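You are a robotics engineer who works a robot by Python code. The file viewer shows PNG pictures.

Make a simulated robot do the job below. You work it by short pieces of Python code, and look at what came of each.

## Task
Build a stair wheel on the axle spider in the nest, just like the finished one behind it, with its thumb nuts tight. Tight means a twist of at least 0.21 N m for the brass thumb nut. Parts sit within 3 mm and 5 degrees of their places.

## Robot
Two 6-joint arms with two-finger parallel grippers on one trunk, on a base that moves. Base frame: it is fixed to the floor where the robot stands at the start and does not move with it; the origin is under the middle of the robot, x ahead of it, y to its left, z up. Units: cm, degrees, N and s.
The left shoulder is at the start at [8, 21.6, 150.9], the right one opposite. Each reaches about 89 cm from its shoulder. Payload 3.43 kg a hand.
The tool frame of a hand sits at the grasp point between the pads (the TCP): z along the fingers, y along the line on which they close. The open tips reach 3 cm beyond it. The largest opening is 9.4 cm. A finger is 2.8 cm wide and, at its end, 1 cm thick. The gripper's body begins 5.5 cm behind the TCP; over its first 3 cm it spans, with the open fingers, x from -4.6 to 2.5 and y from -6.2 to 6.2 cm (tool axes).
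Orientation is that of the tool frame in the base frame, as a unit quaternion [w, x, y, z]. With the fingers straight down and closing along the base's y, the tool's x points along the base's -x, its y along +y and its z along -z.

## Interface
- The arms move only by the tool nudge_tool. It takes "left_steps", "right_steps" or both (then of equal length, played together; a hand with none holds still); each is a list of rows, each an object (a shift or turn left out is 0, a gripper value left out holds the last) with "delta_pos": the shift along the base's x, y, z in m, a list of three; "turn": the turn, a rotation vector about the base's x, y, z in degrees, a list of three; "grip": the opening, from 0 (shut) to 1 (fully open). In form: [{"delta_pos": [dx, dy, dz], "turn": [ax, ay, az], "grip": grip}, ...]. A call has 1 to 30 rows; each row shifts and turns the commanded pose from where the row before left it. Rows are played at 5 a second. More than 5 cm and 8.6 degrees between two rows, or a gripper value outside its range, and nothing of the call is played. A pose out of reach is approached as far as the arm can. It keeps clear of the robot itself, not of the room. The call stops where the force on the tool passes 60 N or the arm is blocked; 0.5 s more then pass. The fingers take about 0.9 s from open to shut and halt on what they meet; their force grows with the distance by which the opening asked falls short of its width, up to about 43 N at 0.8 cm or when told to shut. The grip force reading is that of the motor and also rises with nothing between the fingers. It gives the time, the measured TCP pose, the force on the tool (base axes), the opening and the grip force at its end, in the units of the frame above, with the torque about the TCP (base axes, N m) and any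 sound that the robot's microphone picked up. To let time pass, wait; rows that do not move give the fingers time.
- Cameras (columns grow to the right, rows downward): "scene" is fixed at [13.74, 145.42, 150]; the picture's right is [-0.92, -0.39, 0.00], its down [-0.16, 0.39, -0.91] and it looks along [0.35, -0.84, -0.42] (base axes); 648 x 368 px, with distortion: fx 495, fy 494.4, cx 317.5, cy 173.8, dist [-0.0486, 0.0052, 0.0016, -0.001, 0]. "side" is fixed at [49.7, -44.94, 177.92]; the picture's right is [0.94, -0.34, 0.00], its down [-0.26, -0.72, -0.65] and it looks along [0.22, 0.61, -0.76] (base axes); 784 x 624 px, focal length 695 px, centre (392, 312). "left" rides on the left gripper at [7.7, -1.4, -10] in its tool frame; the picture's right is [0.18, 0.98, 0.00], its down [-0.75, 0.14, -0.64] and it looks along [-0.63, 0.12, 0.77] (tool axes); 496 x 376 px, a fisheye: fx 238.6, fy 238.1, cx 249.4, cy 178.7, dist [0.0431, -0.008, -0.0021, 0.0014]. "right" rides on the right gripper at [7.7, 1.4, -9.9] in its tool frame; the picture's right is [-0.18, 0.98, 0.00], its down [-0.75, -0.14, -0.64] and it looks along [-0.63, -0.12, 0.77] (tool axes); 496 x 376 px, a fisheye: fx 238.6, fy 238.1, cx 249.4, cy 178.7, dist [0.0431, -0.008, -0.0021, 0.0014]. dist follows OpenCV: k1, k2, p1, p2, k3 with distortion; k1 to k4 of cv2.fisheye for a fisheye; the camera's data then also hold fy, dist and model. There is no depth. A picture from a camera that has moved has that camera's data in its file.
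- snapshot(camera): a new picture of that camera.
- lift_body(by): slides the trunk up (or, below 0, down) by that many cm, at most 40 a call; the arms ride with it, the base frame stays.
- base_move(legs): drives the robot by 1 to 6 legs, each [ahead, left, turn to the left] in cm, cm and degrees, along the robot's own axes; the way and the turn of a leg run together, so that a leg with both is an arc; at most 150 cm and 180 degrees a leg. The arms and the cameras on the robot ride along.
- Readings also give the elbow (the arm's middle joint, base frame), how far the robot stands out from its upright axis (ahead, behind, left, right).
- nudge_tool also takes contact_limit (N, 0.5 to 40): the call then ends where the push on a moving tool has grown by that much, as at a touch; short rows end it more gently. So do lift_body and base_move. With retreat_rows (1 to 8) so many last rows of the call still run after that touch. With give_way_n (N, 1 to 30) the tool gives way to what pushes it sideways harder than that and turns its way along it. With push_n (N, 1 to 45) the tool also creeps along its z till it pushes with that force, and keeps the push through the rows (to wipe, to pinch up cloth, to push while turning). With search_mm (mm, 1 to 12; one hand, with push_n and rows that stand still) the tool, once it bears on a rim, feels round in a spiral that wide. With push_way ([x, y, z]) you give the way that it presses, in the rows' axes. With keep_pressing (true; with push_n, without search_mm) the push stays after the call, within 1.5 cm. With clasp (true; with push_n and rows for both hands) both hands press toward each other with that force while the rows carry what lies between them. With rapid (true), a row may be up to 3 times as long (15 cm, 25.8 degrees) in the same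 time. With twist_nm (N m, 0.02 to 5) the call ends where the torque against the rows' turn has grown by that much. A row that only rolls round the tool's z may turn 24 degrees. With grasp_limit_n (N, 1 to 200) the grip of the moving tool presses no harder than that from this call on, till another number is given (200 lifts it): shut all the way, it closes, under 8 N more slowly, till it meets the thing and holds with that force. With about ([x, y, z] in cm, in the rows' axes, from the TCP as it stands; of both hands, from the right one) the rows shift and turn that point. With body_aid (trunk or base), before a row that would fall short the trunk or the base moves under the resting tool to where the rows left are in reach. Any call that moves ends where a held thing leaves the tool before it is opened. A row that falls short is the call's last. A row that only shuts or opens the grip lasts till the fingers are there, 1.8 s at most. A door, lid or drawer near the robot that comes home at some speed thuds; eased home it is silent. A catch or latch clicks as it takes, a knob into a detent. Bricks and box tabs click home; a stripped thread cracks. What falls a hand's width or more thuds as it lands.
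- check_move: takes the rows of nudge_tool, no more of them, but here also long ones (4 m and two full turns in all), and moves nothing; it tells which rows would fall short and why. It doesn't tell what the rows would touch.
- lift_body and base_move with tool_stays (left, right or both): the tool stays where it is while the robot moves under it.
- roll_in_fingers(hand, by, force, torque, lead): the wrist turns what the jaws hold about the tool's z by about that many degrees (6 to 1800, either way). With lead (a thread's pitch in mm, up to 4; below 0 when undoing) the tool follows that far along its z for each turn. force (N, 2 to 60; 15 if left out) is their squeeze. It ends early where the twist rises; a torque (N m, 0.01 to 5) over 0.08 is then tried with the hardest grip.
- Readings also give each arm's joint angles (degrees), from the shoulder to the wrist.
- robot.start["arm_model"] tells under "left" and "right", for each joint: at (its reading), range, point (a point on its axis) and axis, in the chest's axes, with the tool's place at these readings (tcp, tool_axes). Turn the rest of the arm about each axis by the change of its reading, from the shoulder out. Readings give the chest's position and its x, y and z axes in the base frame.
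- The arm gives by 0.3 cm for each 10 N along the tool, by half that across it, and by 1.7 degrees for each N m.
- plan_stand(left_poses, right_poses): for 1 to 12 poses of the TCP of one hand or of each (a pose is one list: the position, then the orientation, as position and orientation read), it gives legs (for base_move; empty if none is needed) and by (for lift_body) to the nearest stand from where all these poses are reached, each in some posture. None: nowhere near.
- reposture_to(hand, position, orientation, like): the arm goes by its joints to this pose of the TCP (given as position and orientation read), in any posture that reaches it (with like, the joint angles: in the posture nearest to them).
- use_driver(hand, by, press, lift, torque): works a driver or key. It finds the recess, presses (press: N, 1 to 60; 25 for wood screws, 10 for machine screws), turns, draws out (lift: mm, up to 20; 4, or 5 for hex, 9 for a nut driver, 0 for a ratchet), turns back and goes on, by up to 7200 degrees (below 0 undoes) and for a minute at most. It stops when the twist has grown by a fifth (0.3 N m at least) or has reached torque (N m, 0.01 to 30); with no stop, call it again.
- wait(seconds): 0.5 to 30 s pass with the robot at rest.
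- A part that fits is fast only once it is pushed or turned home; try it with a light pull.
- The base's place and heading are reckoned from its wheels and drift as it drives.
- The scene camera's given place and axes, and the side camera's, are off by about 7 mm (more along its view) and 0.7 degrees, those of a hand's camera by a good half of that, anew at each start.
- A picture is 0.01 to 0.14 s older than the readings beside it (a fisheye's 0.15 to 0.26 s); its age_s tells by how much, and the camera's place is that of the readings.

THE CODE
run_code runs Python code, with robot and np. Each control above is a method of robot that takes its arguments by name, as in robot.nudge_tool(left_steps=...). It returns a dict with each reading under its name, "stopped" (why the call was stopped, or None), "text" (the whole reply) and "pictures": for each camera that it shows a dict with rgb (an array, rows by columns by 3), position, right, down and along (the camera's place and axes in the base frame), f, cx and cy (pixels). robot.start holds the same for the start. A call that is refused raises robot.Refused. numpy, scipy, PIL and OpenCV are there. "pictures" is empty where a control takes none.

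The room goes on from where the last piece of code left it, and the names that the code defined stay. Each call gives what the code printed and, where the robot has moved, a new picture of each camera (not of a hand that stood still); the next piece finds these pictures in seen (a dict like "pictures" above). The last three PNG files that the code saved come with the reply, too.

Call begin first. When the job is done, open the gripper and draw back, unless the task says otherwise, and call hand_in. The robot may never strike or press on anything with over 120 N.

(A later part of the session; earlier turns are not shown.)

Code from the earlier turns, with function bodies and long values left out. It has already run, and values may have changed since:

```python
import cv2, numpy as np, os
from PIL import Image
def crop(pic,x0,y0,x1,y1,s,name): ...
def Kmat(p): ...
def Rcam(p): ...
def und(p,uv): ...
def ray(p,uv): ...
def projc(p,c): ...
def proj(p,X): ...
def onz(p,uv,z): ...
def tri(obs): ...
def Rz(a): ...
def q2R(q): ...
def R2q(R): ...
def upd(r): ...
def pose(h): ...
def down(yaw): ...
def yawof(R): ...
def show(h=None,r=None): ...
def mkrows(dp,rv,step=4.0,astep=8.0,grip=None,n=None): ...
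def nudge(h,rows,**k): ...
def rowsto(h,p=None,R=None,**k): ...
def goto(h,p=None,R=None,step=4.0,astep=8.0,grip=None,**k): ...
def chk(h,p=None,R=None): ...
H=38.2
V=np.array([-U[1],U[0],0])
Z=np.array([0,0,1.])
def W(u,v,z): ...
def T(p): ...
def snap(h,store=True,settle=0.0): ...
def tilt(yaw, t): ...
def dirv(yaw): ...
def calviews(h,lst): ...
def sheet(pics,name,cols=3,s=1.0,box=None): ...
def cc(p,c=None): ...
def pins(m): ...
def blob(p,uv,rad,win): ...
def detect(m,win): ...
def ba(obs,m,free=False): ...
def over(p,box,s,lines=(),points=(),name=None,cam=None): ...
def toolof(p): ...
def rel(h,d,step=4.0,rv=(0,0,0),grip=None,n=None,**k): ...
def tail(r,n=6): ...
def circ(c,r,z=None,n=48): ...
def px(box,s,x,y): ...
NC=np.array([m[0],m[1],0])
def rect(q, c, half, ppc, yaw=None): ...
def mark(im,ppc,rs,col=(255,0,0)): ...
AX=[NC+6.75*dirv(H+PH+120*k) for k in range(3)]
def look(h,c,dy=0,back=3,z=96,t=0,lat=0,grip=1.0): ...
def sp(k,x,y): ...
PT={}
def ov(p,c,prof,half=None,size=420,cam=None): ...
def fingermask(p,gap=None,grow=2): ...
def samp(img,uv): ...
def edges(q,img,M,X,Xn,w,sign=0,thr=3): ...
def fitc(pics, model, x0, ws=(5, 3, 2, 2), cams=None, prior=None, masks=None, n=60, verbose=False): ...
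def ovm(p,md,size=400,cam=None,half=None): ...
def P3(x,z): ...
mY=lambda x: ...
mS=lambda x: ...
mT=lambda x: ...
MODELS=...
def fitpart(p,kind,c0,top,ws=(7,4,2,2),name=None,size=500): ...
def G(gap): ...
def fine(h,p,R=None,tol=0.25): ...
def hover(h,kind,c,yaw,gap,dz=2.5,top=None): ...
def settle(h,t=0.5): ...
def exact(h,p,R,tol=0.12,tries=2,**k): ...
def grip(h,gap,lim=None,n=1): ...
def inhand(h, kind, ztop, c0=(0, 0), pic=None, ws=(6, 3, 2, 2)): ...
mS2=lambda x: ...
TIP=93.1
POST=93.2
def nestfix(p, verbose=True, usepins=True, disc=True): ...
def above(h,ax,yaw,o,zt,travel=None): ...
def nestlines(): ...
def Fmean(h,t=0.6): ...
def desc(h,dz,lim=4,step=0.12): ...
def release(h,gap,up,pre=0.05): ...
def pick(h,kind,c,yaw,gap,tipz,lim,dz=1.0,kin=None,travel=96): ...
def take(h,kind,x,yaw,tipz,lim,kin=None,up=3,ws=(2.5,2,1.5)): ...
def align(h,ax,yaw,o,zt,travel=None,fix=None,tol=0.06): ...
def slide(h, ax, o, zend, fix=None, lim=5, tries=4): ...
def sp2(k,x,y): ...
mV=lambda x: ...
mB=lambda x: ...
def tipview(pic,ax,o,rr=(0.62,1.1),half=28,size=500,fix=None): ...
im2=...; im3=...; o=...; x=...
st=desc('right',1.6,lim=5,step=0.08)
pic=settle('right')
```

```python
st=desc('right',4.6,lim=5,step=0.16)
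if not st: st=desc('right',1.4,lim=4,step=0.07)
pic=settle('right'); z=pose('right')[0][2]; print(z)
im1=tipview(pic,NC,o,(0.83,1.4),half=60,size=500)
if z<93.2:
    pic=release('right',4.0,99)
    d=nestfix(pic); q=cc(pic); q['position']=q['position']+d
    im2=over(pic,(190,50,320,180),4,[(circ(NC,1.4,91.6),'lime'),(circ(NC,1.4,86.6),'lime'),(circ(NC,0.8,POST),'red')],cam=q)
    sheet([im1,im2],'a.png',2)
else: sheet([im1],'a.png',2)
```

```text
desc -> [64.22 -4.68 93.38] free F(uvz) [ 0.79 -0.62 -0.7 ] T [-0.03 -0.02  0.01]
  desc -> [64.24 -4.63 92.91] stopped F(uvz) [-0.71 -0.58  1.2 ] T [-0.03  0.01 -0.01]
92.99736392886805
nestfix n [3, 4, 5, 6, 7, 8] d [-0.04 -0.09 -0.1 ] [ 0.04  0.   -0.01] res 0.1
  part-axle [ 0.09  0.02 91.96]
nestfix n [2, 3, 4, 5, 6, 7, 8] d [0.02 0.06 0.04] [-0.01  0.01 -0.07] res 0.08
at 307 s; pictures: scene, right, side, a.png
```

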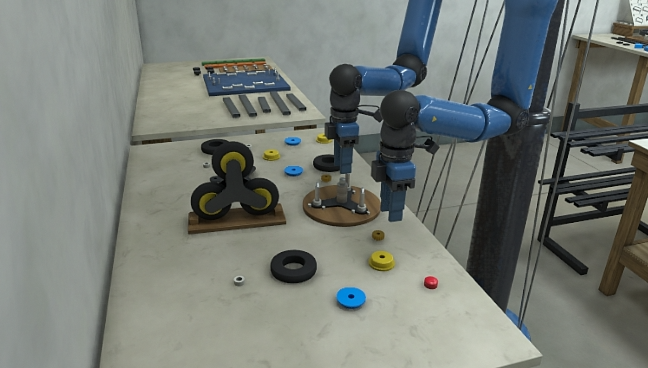

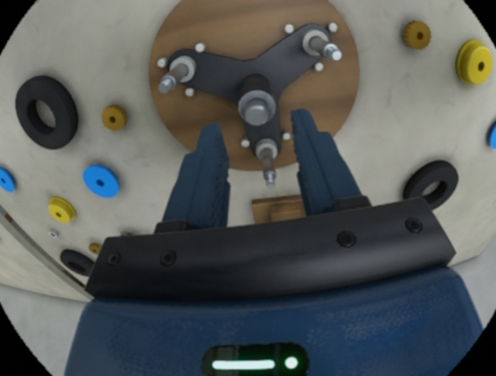

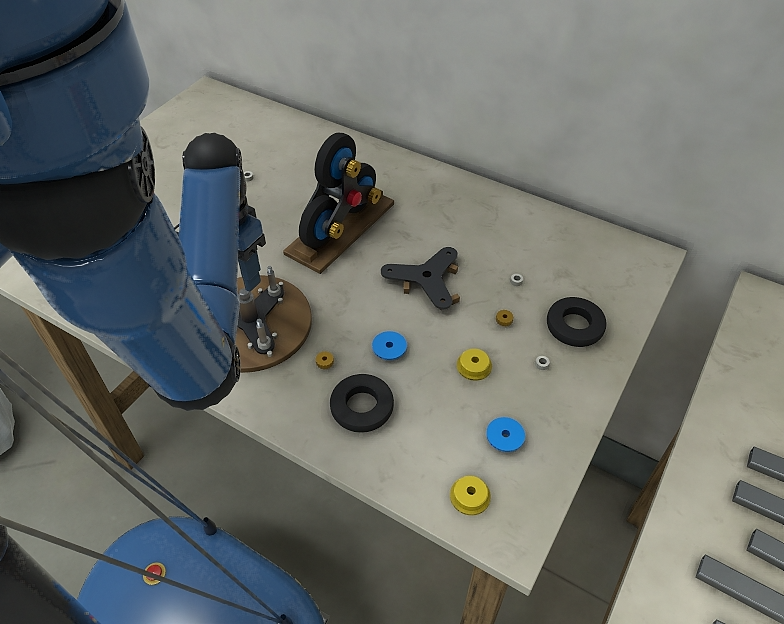

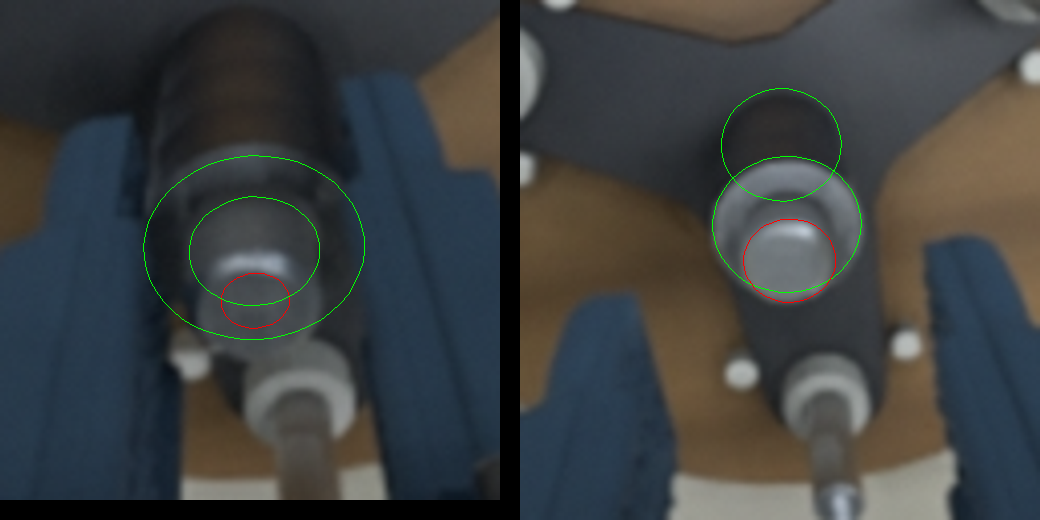

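```python
goto('right',W(66,-22,99))
x,im2=pick('right','yel',PT['yelA'],H,6.6,0.6,25,travel=97)
o,im3=take('right','yel',x,H,0.6,30)
goto('right',P3(pose('right')[0],99.5))
goto('right',W(68,-22,99.5))
pic=align('right',AX[0],H,o,TIP+3.6+0.4,travel=99.5)
o2,im4=inhand('right','yel',o[2],pic=pic,ws=(3,2,1.5))
sheet([im2,im3,im4],'a.png',3)
```

```text
part [ 76.43 -41.7   86.78] (113, 0.3) tool [ 76.29 -41.61  90.7 ] off(tool) [-0.17 -0.08  3.92]
in hand [ 0.01 -0.    1.93] (100, 0.33) gap 4.68 gf 27.3
nestfix n [1, 7] d [-0.   -0.03  0.01] [0.01 0.01 0.  ] res 0.01
 align err [ 0.03 -0.1 ]
nestfix n [1, 7] d [-0.01 -0.03  0.02] [0.01 0.01 0.01] res 0.03
 align err [-0.02 -0.05]
in hand [-0.02  0.    1.93] (96, 0.37) gap 4.68 gf 27.3
at 330 s; pictures: scene, right, side, a.png
```

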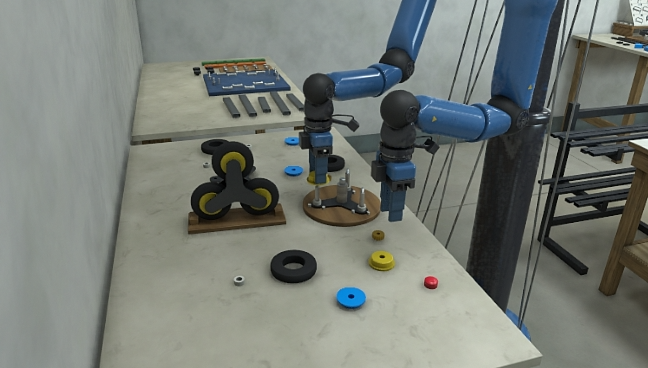

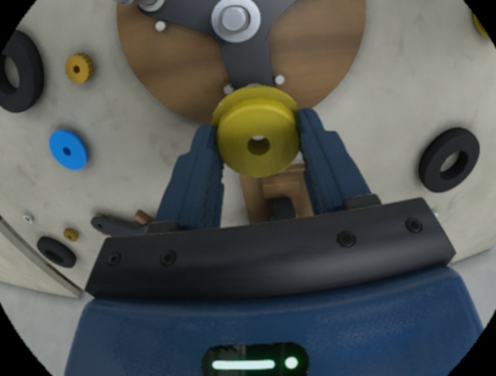

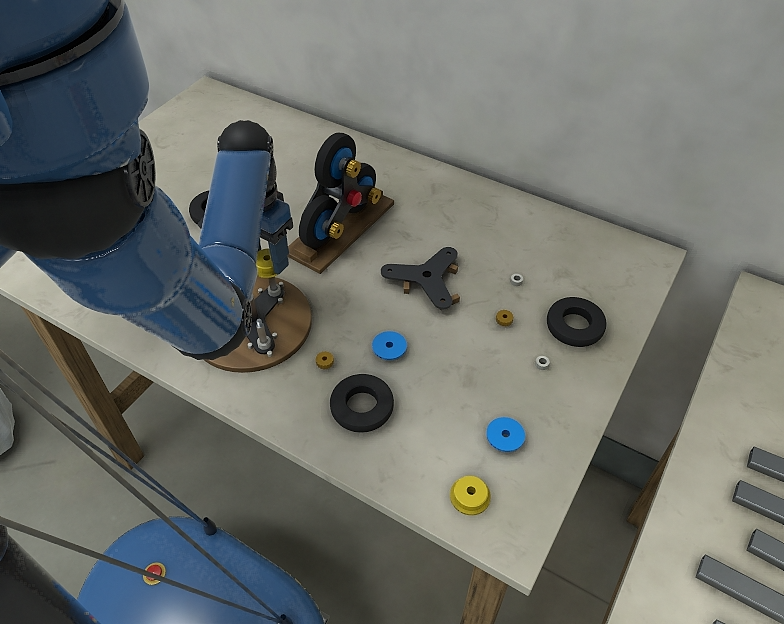

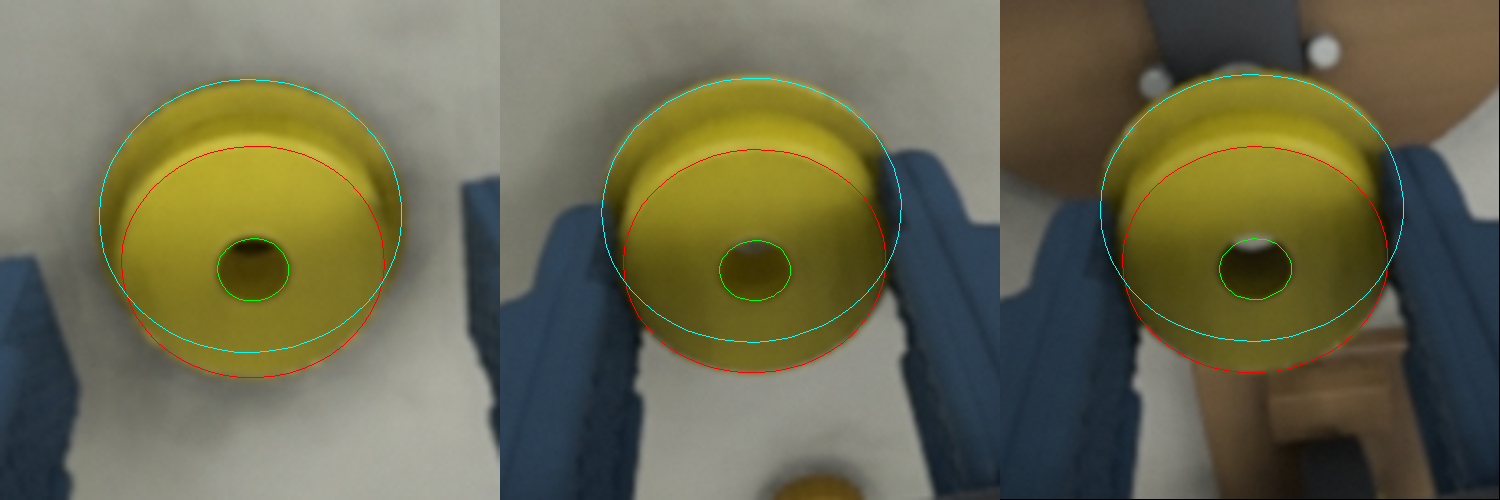

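```python
def insert(h,zseat,lim=5,push=6,tries=3):
    for i in range(tries+1):
        z=pose(h)[0][2]
        if z<zseat+0.5: break
        st=desc(h,z-zseat-0.4,lim=lim,step=0.13)
        if not st: break
        z0=pose(h)[0][2]
        if z0<zseat+0.5 or i==tries: break
        r=nudge(h,[{}]*4,push_n=push); F,Tq=Fmean(h); print('  push ->',T(pose(h)[0]),'F',T(F),r['stopped'])
        if z0-pose(h)[0][2]<0.2:
            F[2]=0; c=0.04*F; rel(h,c+0.15*Z); print('  shift',T(c))
    z=pose(h)[0][2]
    if z<zseat+0.6: desc(h,z-zseat+0.6,lim=4,step=0.07)
    settle(h); z=pose(h)[0][2]; print(' ended',round(z-zseat,2),'over the expected seat'); return z-zseat
SP1=87.6
dz=insert('right',SP1+o[2]+1.78)
pic=settle('right'); show('right')
Image.fromarray(tipview(pic,AX[0],o,(0.62,2.27),half=65,size=600)).save('a.png')
```

```text
desc -> [70.68 -4.48 95.55] stopped F(uvz) [ 0.33 -0.39  1.2 ] T [-0.01 -0.03  0.01]
  push -> [70.66 -4.49 95.54] F [-0.16  0.76  8.  ] None
  shift [-0.01  0.03  0.  ]
  desc -> [70.67 -4.45 95.55] stopped F(uvz) [ 0.36 -0.03  1.3 ] T [-0.01  0.02  0.02]
  push -> [70.68 -4.45 95.54] F [-0.91  0.46  7.2 ] None
  shift [-0.04  0.02  0.  ]
  desc -> [70.68 -4.43 95.55] stopped F(uvz) [1.42 0.67 0.2 ] T [-0.02 -0.05  0.01]
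  push -> [70.66 -4.43 95.54] F [ 1.99 -1.19  7.3 ] None
  shift [ 0.08 -0.05  0.  ]
  desc -> [70.83 -4.56 95.34] stopped F(uvz) [-0.39 -0.33  0.3 ] T [-0.03 -0.01  0.  ]
 ended 4.1 over the expected seat
right p [58.48 40.22 95.4 ] yaw 38.6 zax [ 0. -0. -1.] F [-0.5, -0.1, -0.2] T [0.01, 0.01, 0.02] gap 4.68 gf 27.0 J [-32.1, 19.7, 0.0, 73.4, 0.0, -93.1, 31.6]
  stopped: None | t 346.6 chest [22.59, 7.47, 150.81]
nestfix n [1, 7] d [-0.05 -0.04 -0.01] [ 0.01 -0.01  0.05] res 0.12
  part-axle [-0.08 -0.06 93.53]
at 347 s; pictures: scene, right, side, a.png
```

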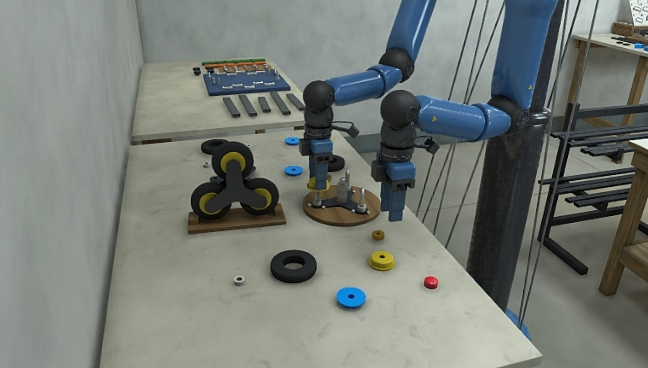

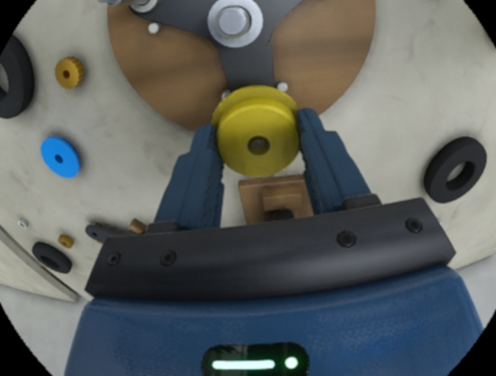

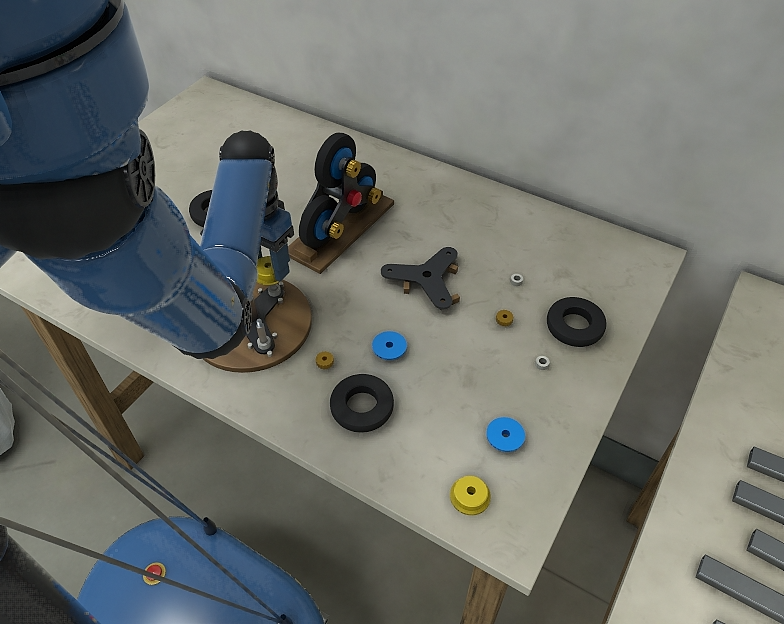

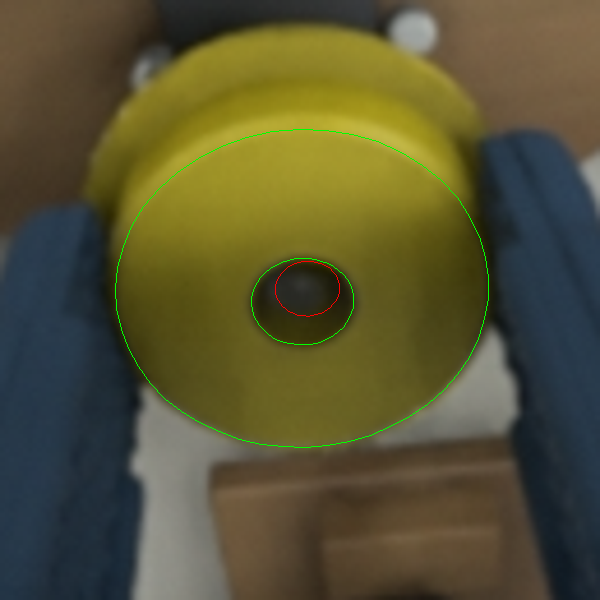

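```python
r=nudge('right',[{}]*4,push_n=6); F,Tq=Fmean('right'); print('  push ->',T(pose('right')[0]),'F',T(F),r['stopped'])
pic=settle('right')
Image.fromarray(tipview(pic,AX[0],o,(0.62,2.27),half=65,size=600)).save('a.png')
```

```text
push -> [70.84 -4.54 95.33] F [-1.96 -0.87  8.2 ] None
nestfix n [1, 7] d [-0.    0.01 -0.08] [-0.02 -0.01  0.06] res 0.17
  part-axle [-0.05 -0.04 93.51]
at 349 s; pictures: scene, side, a.png
```

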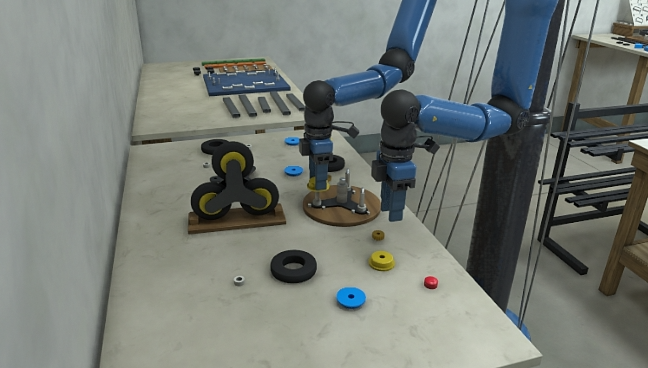

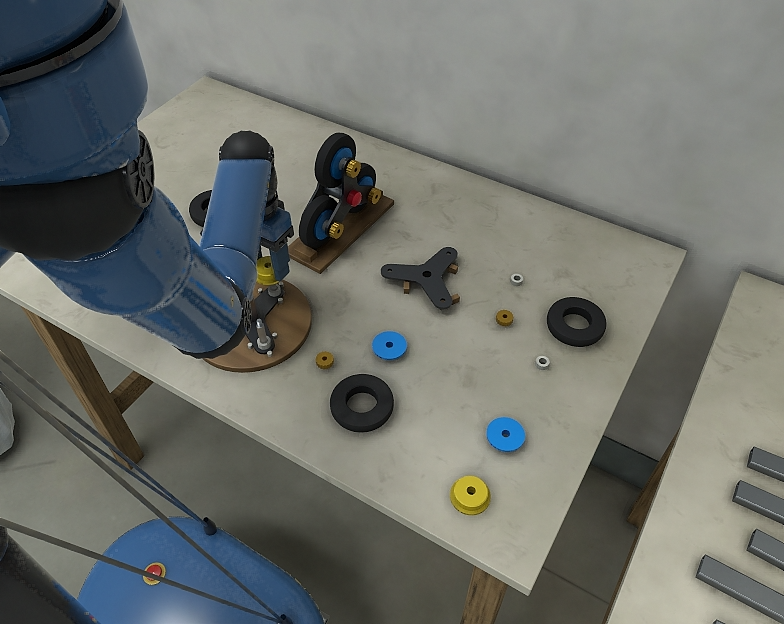

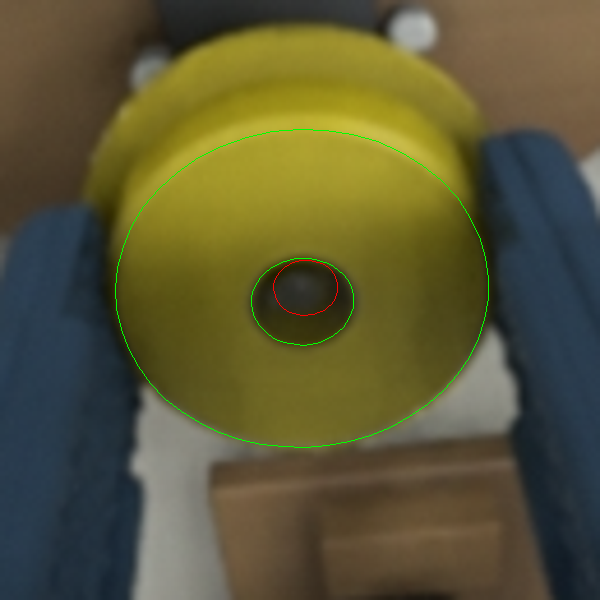

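```python
r=nudge('right',[{}]*2,push_n=5,search_mm=1.5); tail(r); show('right')
F,Tq=Fmean('right'); print(T(pose('right')[0]),'F',T(F),Tq)
pic=settle('right')
Image.fromarray(tipview(pic,AX[0],o,(0.62,2.27),half=65,size=600)).save('a.png')
```

```text
right joints allow a turn about the tool's z of: [140.0, -200.0] | the right tool went since the first touch: [0.16, -0.01, -4.07] | stopped in row 2 (right hand): it sank and bears again, or is held from two sides; the commanded pose is now the measured one
right p [58.65 40.15 91.42] yaw 39.2 zax [-0.01  0.03 -1.  ] F [0.6, -0.6, 1.9] T [-0.04, 0.0, 0.05] gap 4.68 gf 27.2 J [-31.3, 19.7, 0.0, 65.9, 1.3, -84.2, 30.3]
  stopped: stopped in row 2 (right hand): it sank and bears again, or is held from two sides; the commanded pose is now the measured one | t 355.6 chest [22.83, 7.54, 150.81]
[70.92 -4.72 91.42] F [-1.07 -0.56  0.5 ] [-0.08  0.01 -0.02]
nestfix n [7] d [-0.03  0.01 -0.  ] [ 0.   -0.01  0.  ] res 0.01
  part-axle [ 0.06 -0.05 89.52]
at 357 s; pictures: scene, right, side, a.png
```

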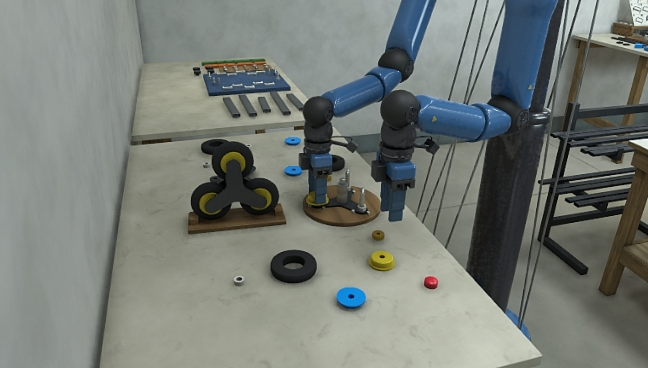

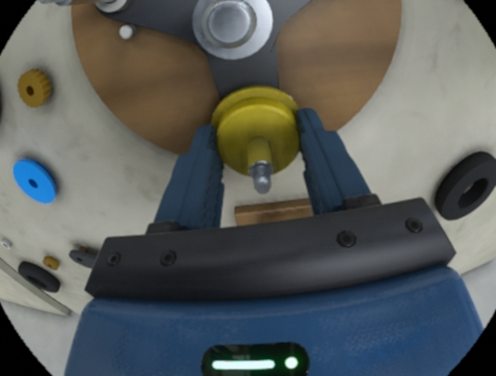

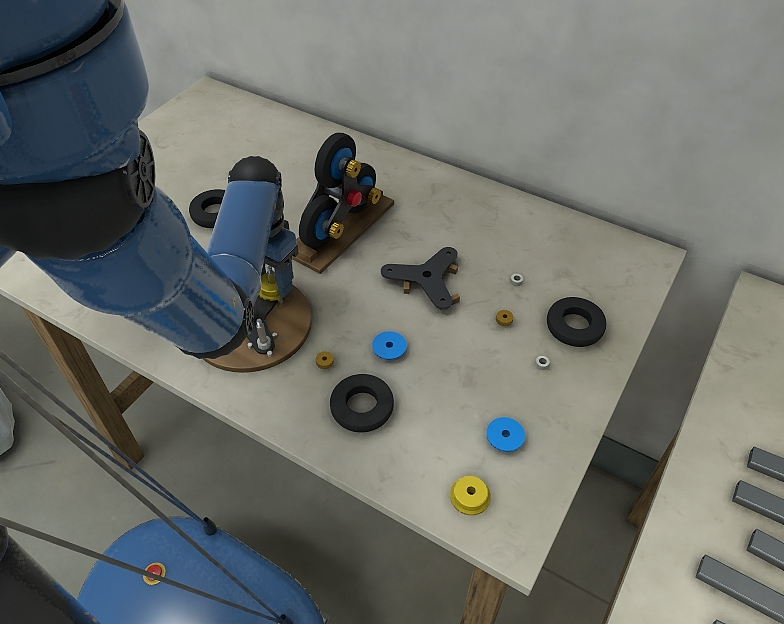

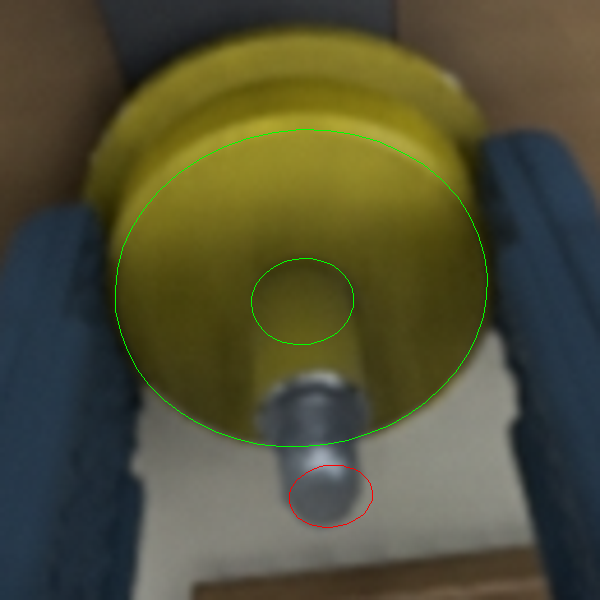

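```python
pic=release('right',6.0,99)
d=nestfix(pic); q=cc(pic); q['position']=q['position']+d
im1=over(pic,(170,0,340,170),3,[(circ(AX[0],2.27,89.4),'lime'),(circ(AX[0],2.88,87.6),'lime'),(circ(AX[0],0.4,TIP),'red'),(circ(NC,0.8,POST),'red')],cam=q)
def insert(h,zseat,lim=5,push=5,tries=2,mm=1.5):
    for i in range(tries+1):
        z=pose(h)[0][2]
        if z<zseat+0.5: break
        st=desc(h,z-zseat-0.4,lim=lim,step=0.13)
        if not st: break
        z0=pose(h)[0][2]
        if z0<zseat+0.5 or i==tries: break
        r=nudge(h,[{}]*2,push_n=push,search_mm=mm); tail(r); F,Tq=Fmean(h); print('  search ->',T(pose(h)[0]),'F',T(F),'zax',pose(h)[1][:,2])
    z=pose(h)[0][2]
    if z<zseat+0.6 and not (i>0 or st): desc(h,z-zseat+0.6,lim=4,step=0.07)
    settle(h); z=pose(h)[0][2]; print(' ended',round(z-zseat,2),'over the expected seat'); return z-zseat
goto('right',W(64,-22,99),down(H))
x,im2=pick('right','yel',PT['yelB'],H,6.6,0.6,25,travel=97)
o,im3=take('right','yel',x,H,0.6,30)
goto('right',P3(pose('right')[0],99.5))
goto('right',W(60,-22,99.5))
pic=align('right',AX[2],H,o,TIP+3.6+0.4,travel=99.5)
dz=insert('right',SP1+o[2]+1.78)
pic=settle('right'); show('right')
sheet([im1,im3,tipview(pic,AX[2],o,(0.62,2.27),half=65)],'a.png',3)
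```

```text
nestfix n [0, 7] d [0.05 0.08 0.63] [-0.04  0.01  0.02] res 0.16
part [ 55.8  -52.09  86.78] (113, 0.34) tool [ 55.72 -51.78  90.78] off(tool) [-0.08 -0.29  4.  ]
in hand [0.02 0.   1.66] (99, 0.33) gap 4.63 gf 27.7
nestfix n [3, 4, 5, 6, 8] d [-0.04 -0.13 -0.02] [ 0.05  0.03 -0.02] res 0.12
 align err [0.04 0.1 ]
nestfix n [3, 4, 5, 6, 8] d [ 0.13 -0.1   0.01] [ 0.01  0.04 -0.04] res 0.19
 align err [-0.07 -0.05]
nestfix n [3, 4, 5, 6, 8] d [-0.02  0.06 -0.05] [ 0.01 -0.01 -0.07] res 0.17
 align err [ 0.07 -0.1 ]
nestfix n [3, 4, 5, 6, 8] d [ 0.08 -0.1  -0.11] [ 0.06  0.04 -0.08] res 0.13
 align err [-0.05  0.12]
  desc -> [ 60.78 -10.3   95.51] stopped F(uvz) [-0.81  0.26  1.3 ] T [-0.01  0.01  0.02]
   right joints allow a turn about the tool's z of: [140.0, -200.0] | the right tool went since the first touch: [0.02, -0.11, -4.1] | stopped in row 2 (right hand): it sank and bears again, or is held from two sides; the commanded pose is now the measured one
  search -> [ 60.7  -10.49  91.51] F [-0.49 -0.63  1.4 ] zax [ 0. -0. -1.]
 ended 0.38 over the expected seat
right p [54.22 29.31 91.43] yaw 38.1 zax [ 0. -0. -1.] F [0.7, -0.1, 1.1] T [-0.01, 0.02, 0.01] gap 4.62 gf 26.9 J [-32.6, 0.6, 0.0, 91.1, -0.2, -91.8, 32.6]
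  stopped: None | t 400.7 chest [22.7, 7.48, 150.8]
nestfix n [3, 4, 5] d [ 0.02  0.03 -0.02] [-0.01  0.   -0.  ] res 0.11
  part-axle [-0.06  0.07 89.66]
at 401 s; pictures: scene, right, side, a.png
```

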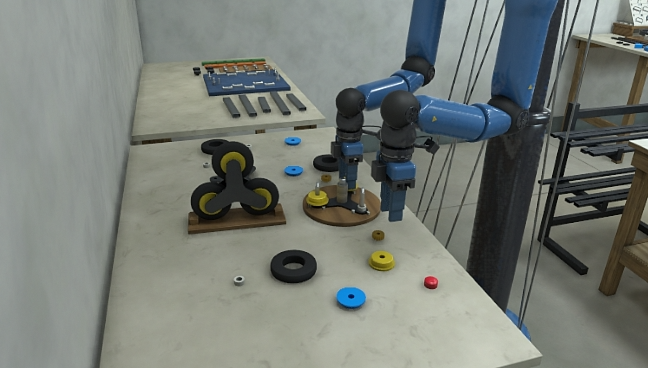

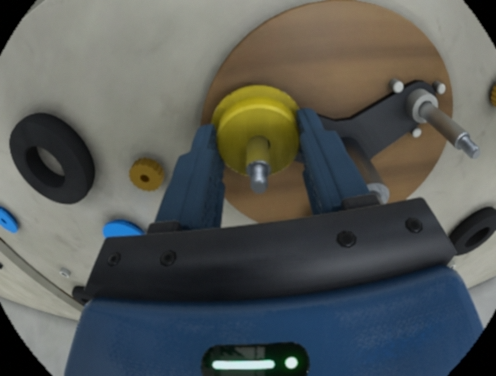

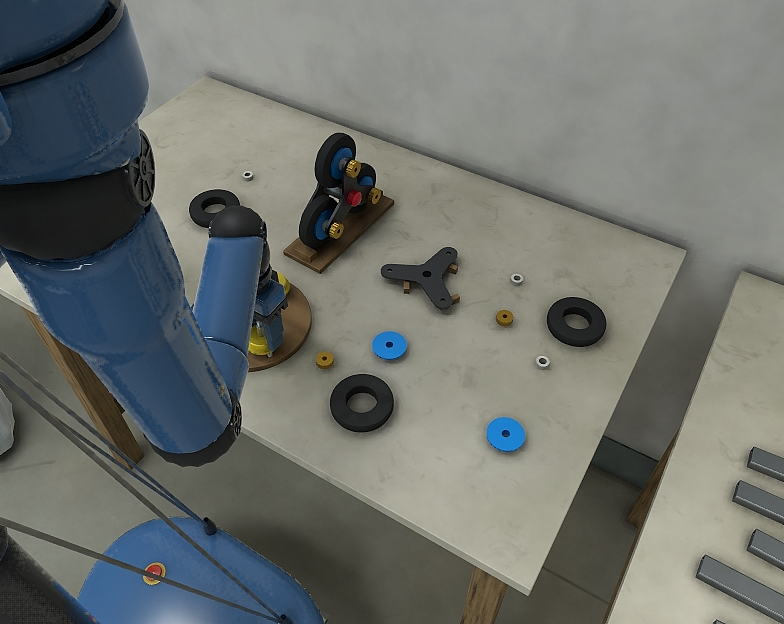

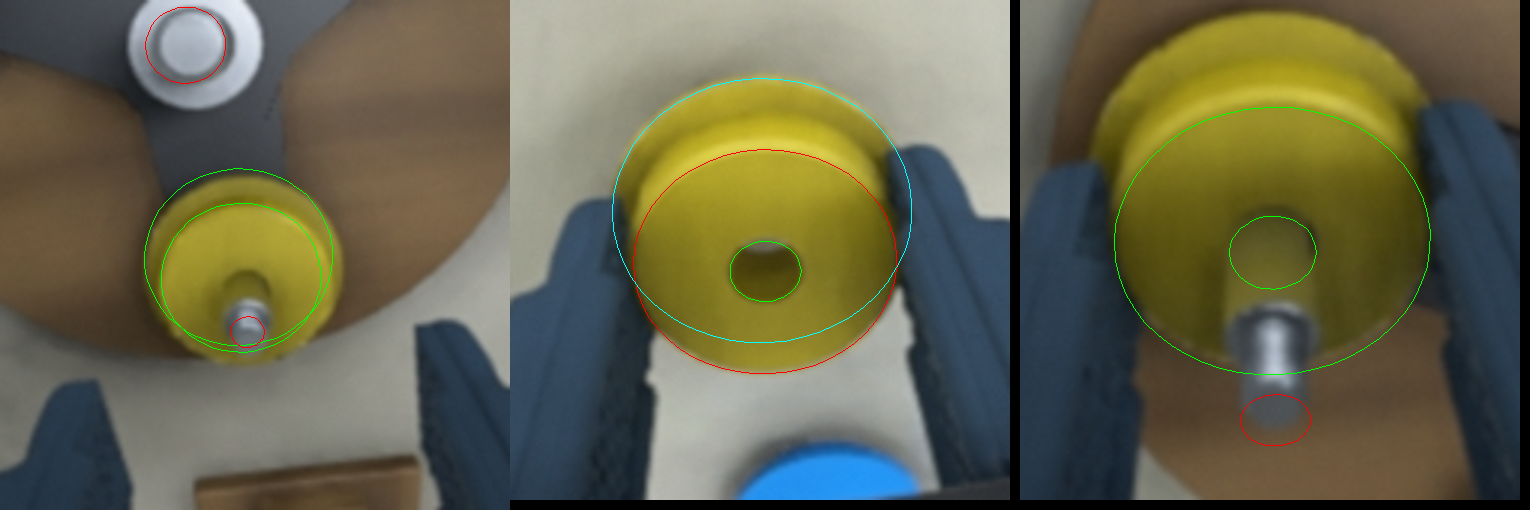

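```python
pic=release('right',6.0,99)
goto('right',W(60,-28,99),down(H))
x,im2=pick('left','yel',W(63.4,22.24,0),H,6.6,0.6,25,travel=97)
o,im3=take('left','yel',x,H,0.6,30)
nofix=lambda p:np.zeros(3)
goto('left',P3(pose('left')[0],99.5))
pic,tgt=above('left',AX[1],H,o,TIP+3.6+0.4,travel=99.5); print(T(pose('left')[0]-tgt)); nestfix(pic)
dz=insert('left',91.4)
pic=settle('left'); show('left')
sheet([im2,im3,tipview(pic,AX[1],o,(0.62,2.27),half=65,fix=nofix)],'a.png',3)
```

```text
part [63.52 22.24 86.78] (114, 0.28) tool [63.34 22.33 90.78] off(tool) [-0.17 -0.08  4.  ]
in hand [0.21 0.01 1.82] (101, 0.28) gap 4.7 gf 24.3
[ 0.01  0.11 -0.19]
nestfix n [3, 4] d [0.08 0.01 0.05] [-0.02  0.02 -0.01] res 0.08
  desc -> [60.86  1.16 91.83] free F(uvz) [-0.57 -0.57  0.  ] T [ 0.01 -0.01 -0.06]
  desc -> [60.86  1.23 91.21] stopped F(uvz) [0.06 0.08 0.9 ] T [-0.02  0.02  0.03]
 ended -0.14 over the expected seat
left p [47.09 38.59 91.26] yaw 38.2 zax [ 0. -0. -1.] F [-0.1, 0.2, 0.7] T [-0.02, 0.01, 0.01] gap 4.7 gf 24.4 J [-21.7, -4.4, 0.0, 96.3, 0.0, -91.9, 21.7]
  stopped: None | t 439.7 chest [22.67, 7.52, 150.81]
  part-axle [ 0.04  0.07 89.49]
at 440 s; pictures: scene, right, left, side, a.png
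```

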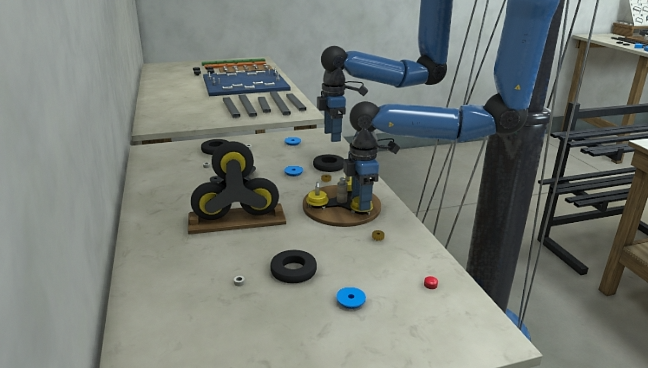

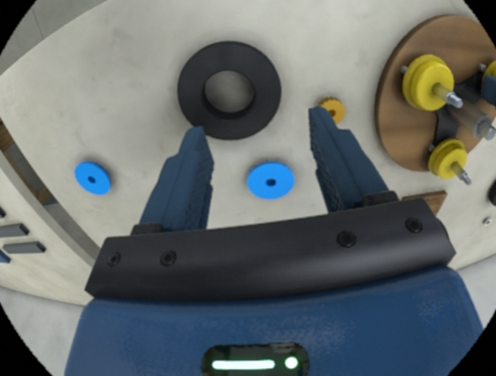

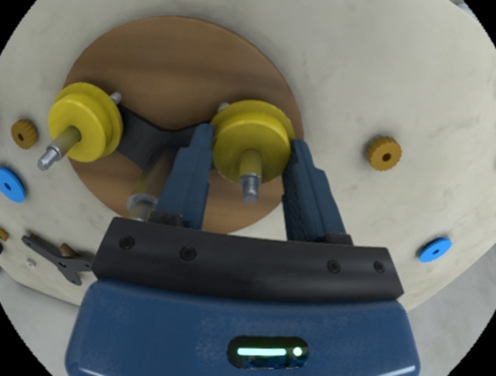

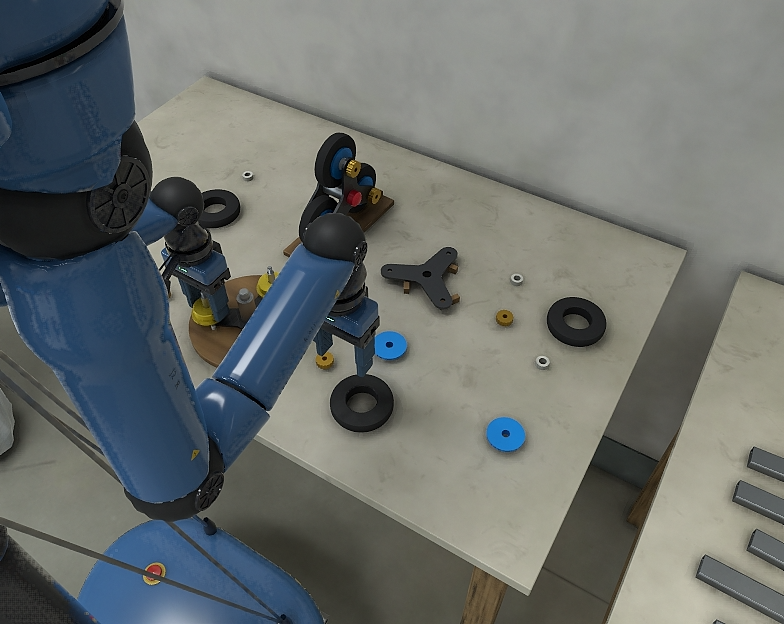

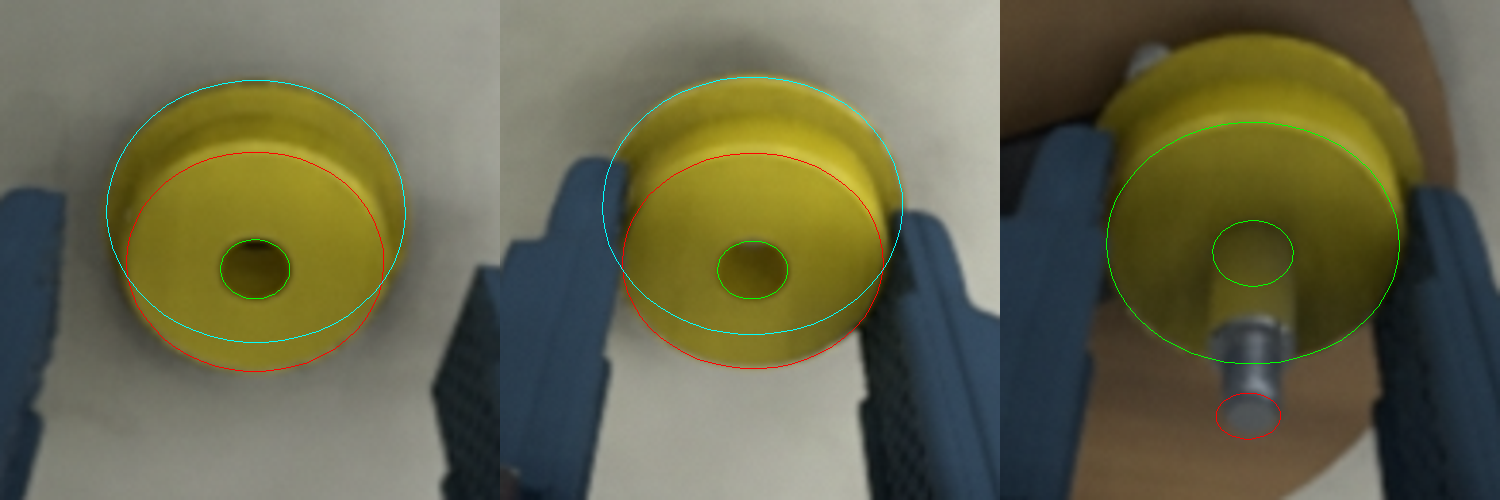

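```python
pic=release('left',6.0,99)
goto('left',W(64,20,99),down(H))
goto('right',P3(PT['tyreM'],94),down(H),grip=G(1.0))
x,tp,im=hover('right','tyre',PT['tyreM'],H,1.0,dz=2.5); xt=x
exact('right',P3(x,90.8)+3.65*V,down(H))
st=desc('right',1.4,lim=3,step=0.06); settle('right'); print('tyre top',pose('right')[0][2]-3)
rel('right',[0,0,1]); pic=exact('right',P3(x,91),down(H))
x,e,im2=fitpart(pic,'tyre',xt,86.88); print(T(x),e,T(pose('right')[0]))
sheet([im,im2],'a.png',2)
```

```text
part [ 59.98 -30.4   86.88] (68, 0.25) tool [ 60.   -30.35  92.3 ] off(tool) [ 0.03 -0.07  5.42]
  desc -> [ 59.93 -26.58  90.24] stopped F(uvz) [ 0.71 -0.56  0.9 ] T [-0.02 -0.01  0.04]
tyre top 87.19408887891709
[ 60.06 -30.36  86.88] (61, 0.29) [ 59.95 -30.46  91.06]
at 461 s; pictures: scene, right, left, side, a.png
```

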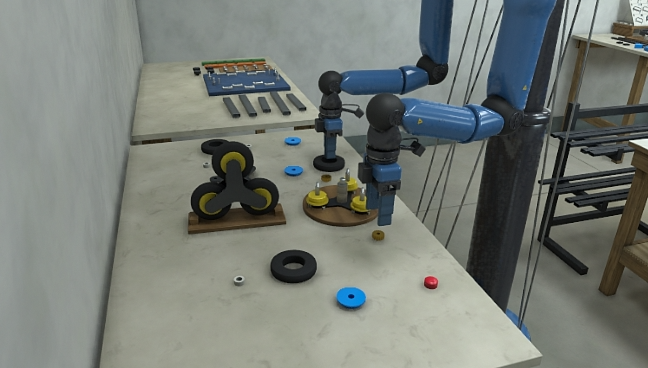

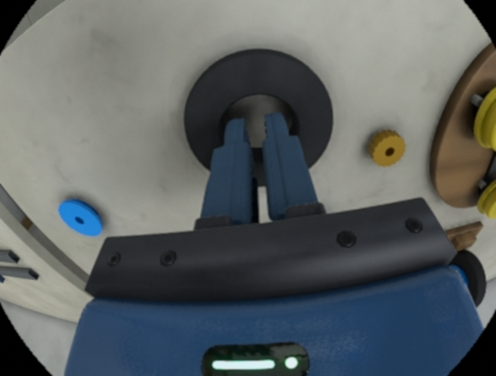

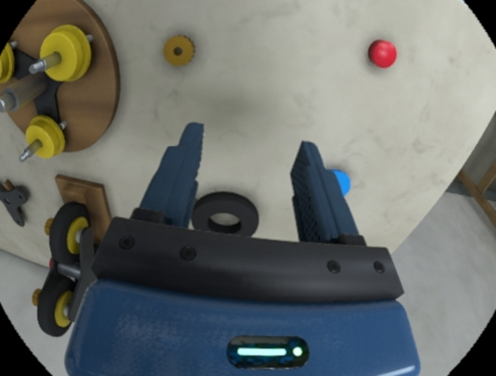

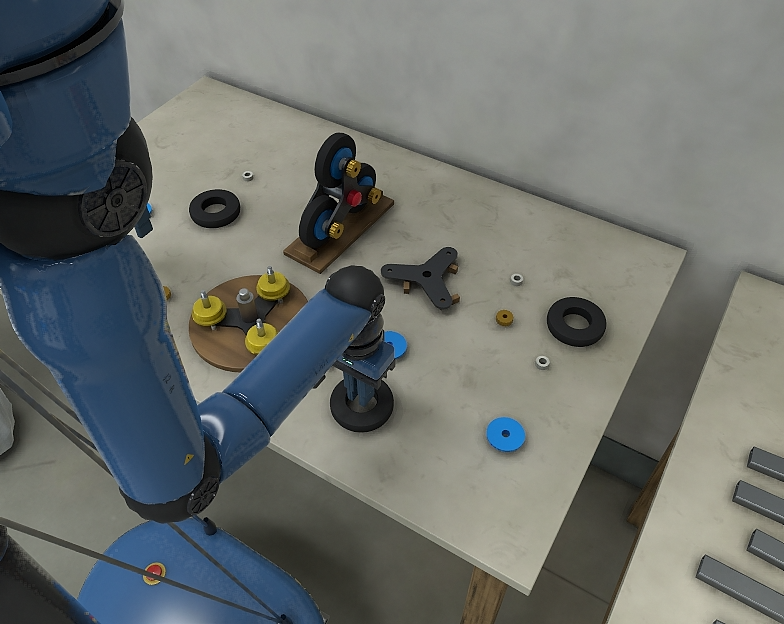

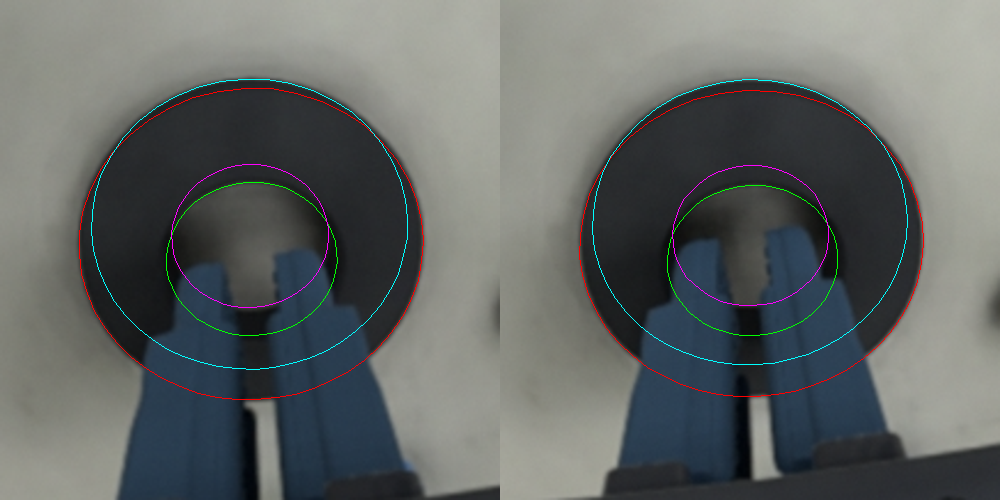

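```python
MODELS['tyre']=dict(h=2.2,m=lambda c,t:[(P3(c,t-0.25),4.85,'far',1),(P3(c,t-0.25),2.39,'near',-1),(P3(c,t-1.95),4.85,'near',1),(P3(c,t-1.95),2.39,'far',-1)])
c=W(60.03,-30.38,0)
exact('right',P3(c,90.6),down(H))
st=desc('right',pose('right')[0][2]-89.17,lim=3,step=0.1); settle('right'); zg=pose('right')[0][2]; print(zg)
for g in (1.6,2.1,2.6,3.1):
    r=nudge('right',[{'grip':G(g)},{},{}],grasp_limit_n=200); print(g,r['right_finger_gap'],r['right_gripper_force'],r['right_wrist_force'],r['stopped'])
    if r['right_gripper_force']>20: break
pic=settle('right'); over(pic,(160,20,360,220),4,name='a.png');
```

```text
desc -> [ 59.9  -30.31  89.05] free F(uvz) [-0.06  1.06  0.6 ] T [-0.02 -0.02  0.02]
89.10213859221858
1.6 1.6 0.0 [-0.3, 0.4, 0.8] None
2.1 2.09 0.1 [-0.4, -0.6, 0.6] None
2.6 2.28 0.1 [0.7, -0.5, 1.4] None
3.1 2.46 0.0 [-0.8, -1.6, -0.2] None
at 478 s; pictures: scene, right, side, a.png
```

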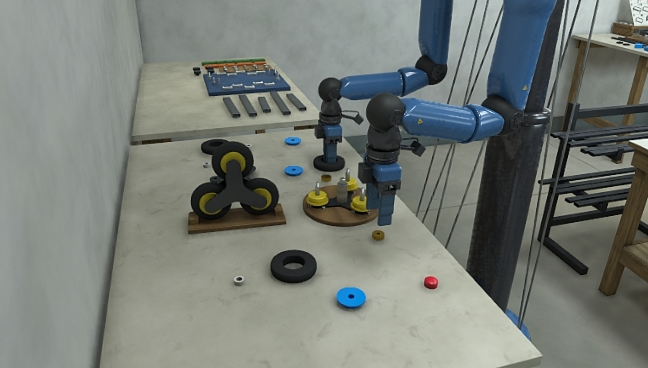

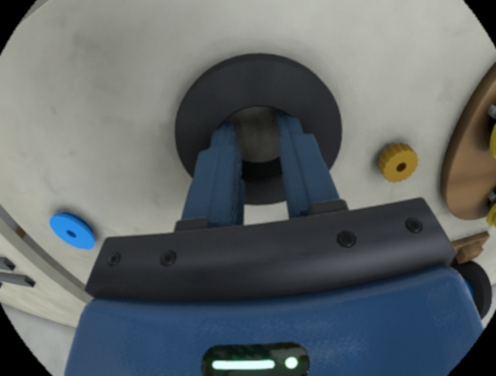

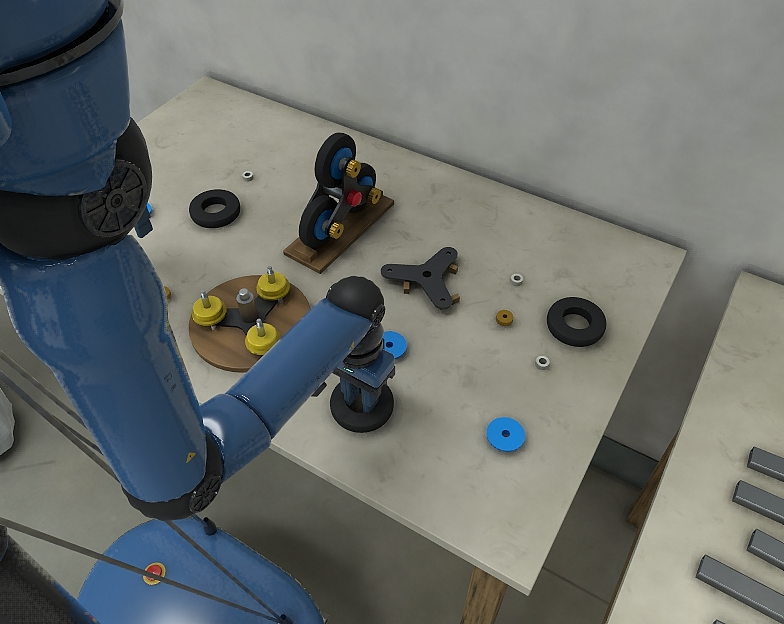

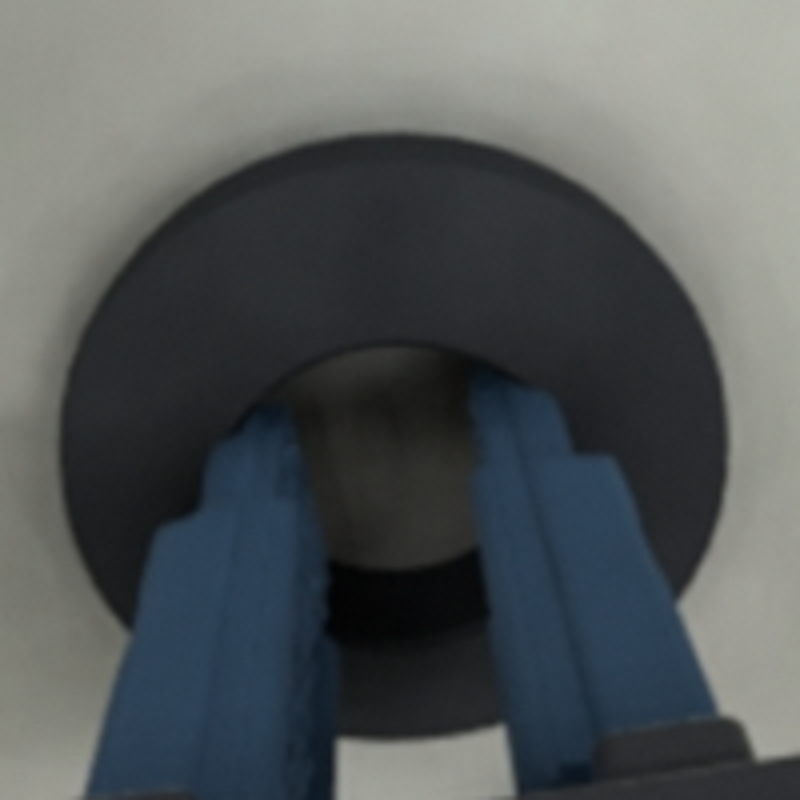

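```python
F0,_=Fmean('right',1.0)
r=rel('right',[0,0,1.5],step=0.25); tail(r)
F1,T1=Fmean('right',1.0); print(F0,F1,T1)
o,im1=inhand('right','tyre',zg-87.2,ws=(4,2,1.5))
F1,T1=Fmean('right',3.0)
o,im2=inhand('right','tyre',zg-87.2,ws=(4,2,1.5))
sheet([im1,im2],'a.png',2)
```

```text
right joints allow a turn about the tool's z of: [170.0, -170.0]
[-0.6 -0.9  0.7] [ 0.2  0.1 -1.8] [-0.01  0.   -0.04]
in hand [-0.15  0.02  1.9 ] (54, 0.22) gap 2.47 gf 0.0
in hand [-0.14  0.02  1.9 ] (55, 0.25) gap 2.47 gf 0.0
at 490 s; pictures: scene, right, side, a.png
```

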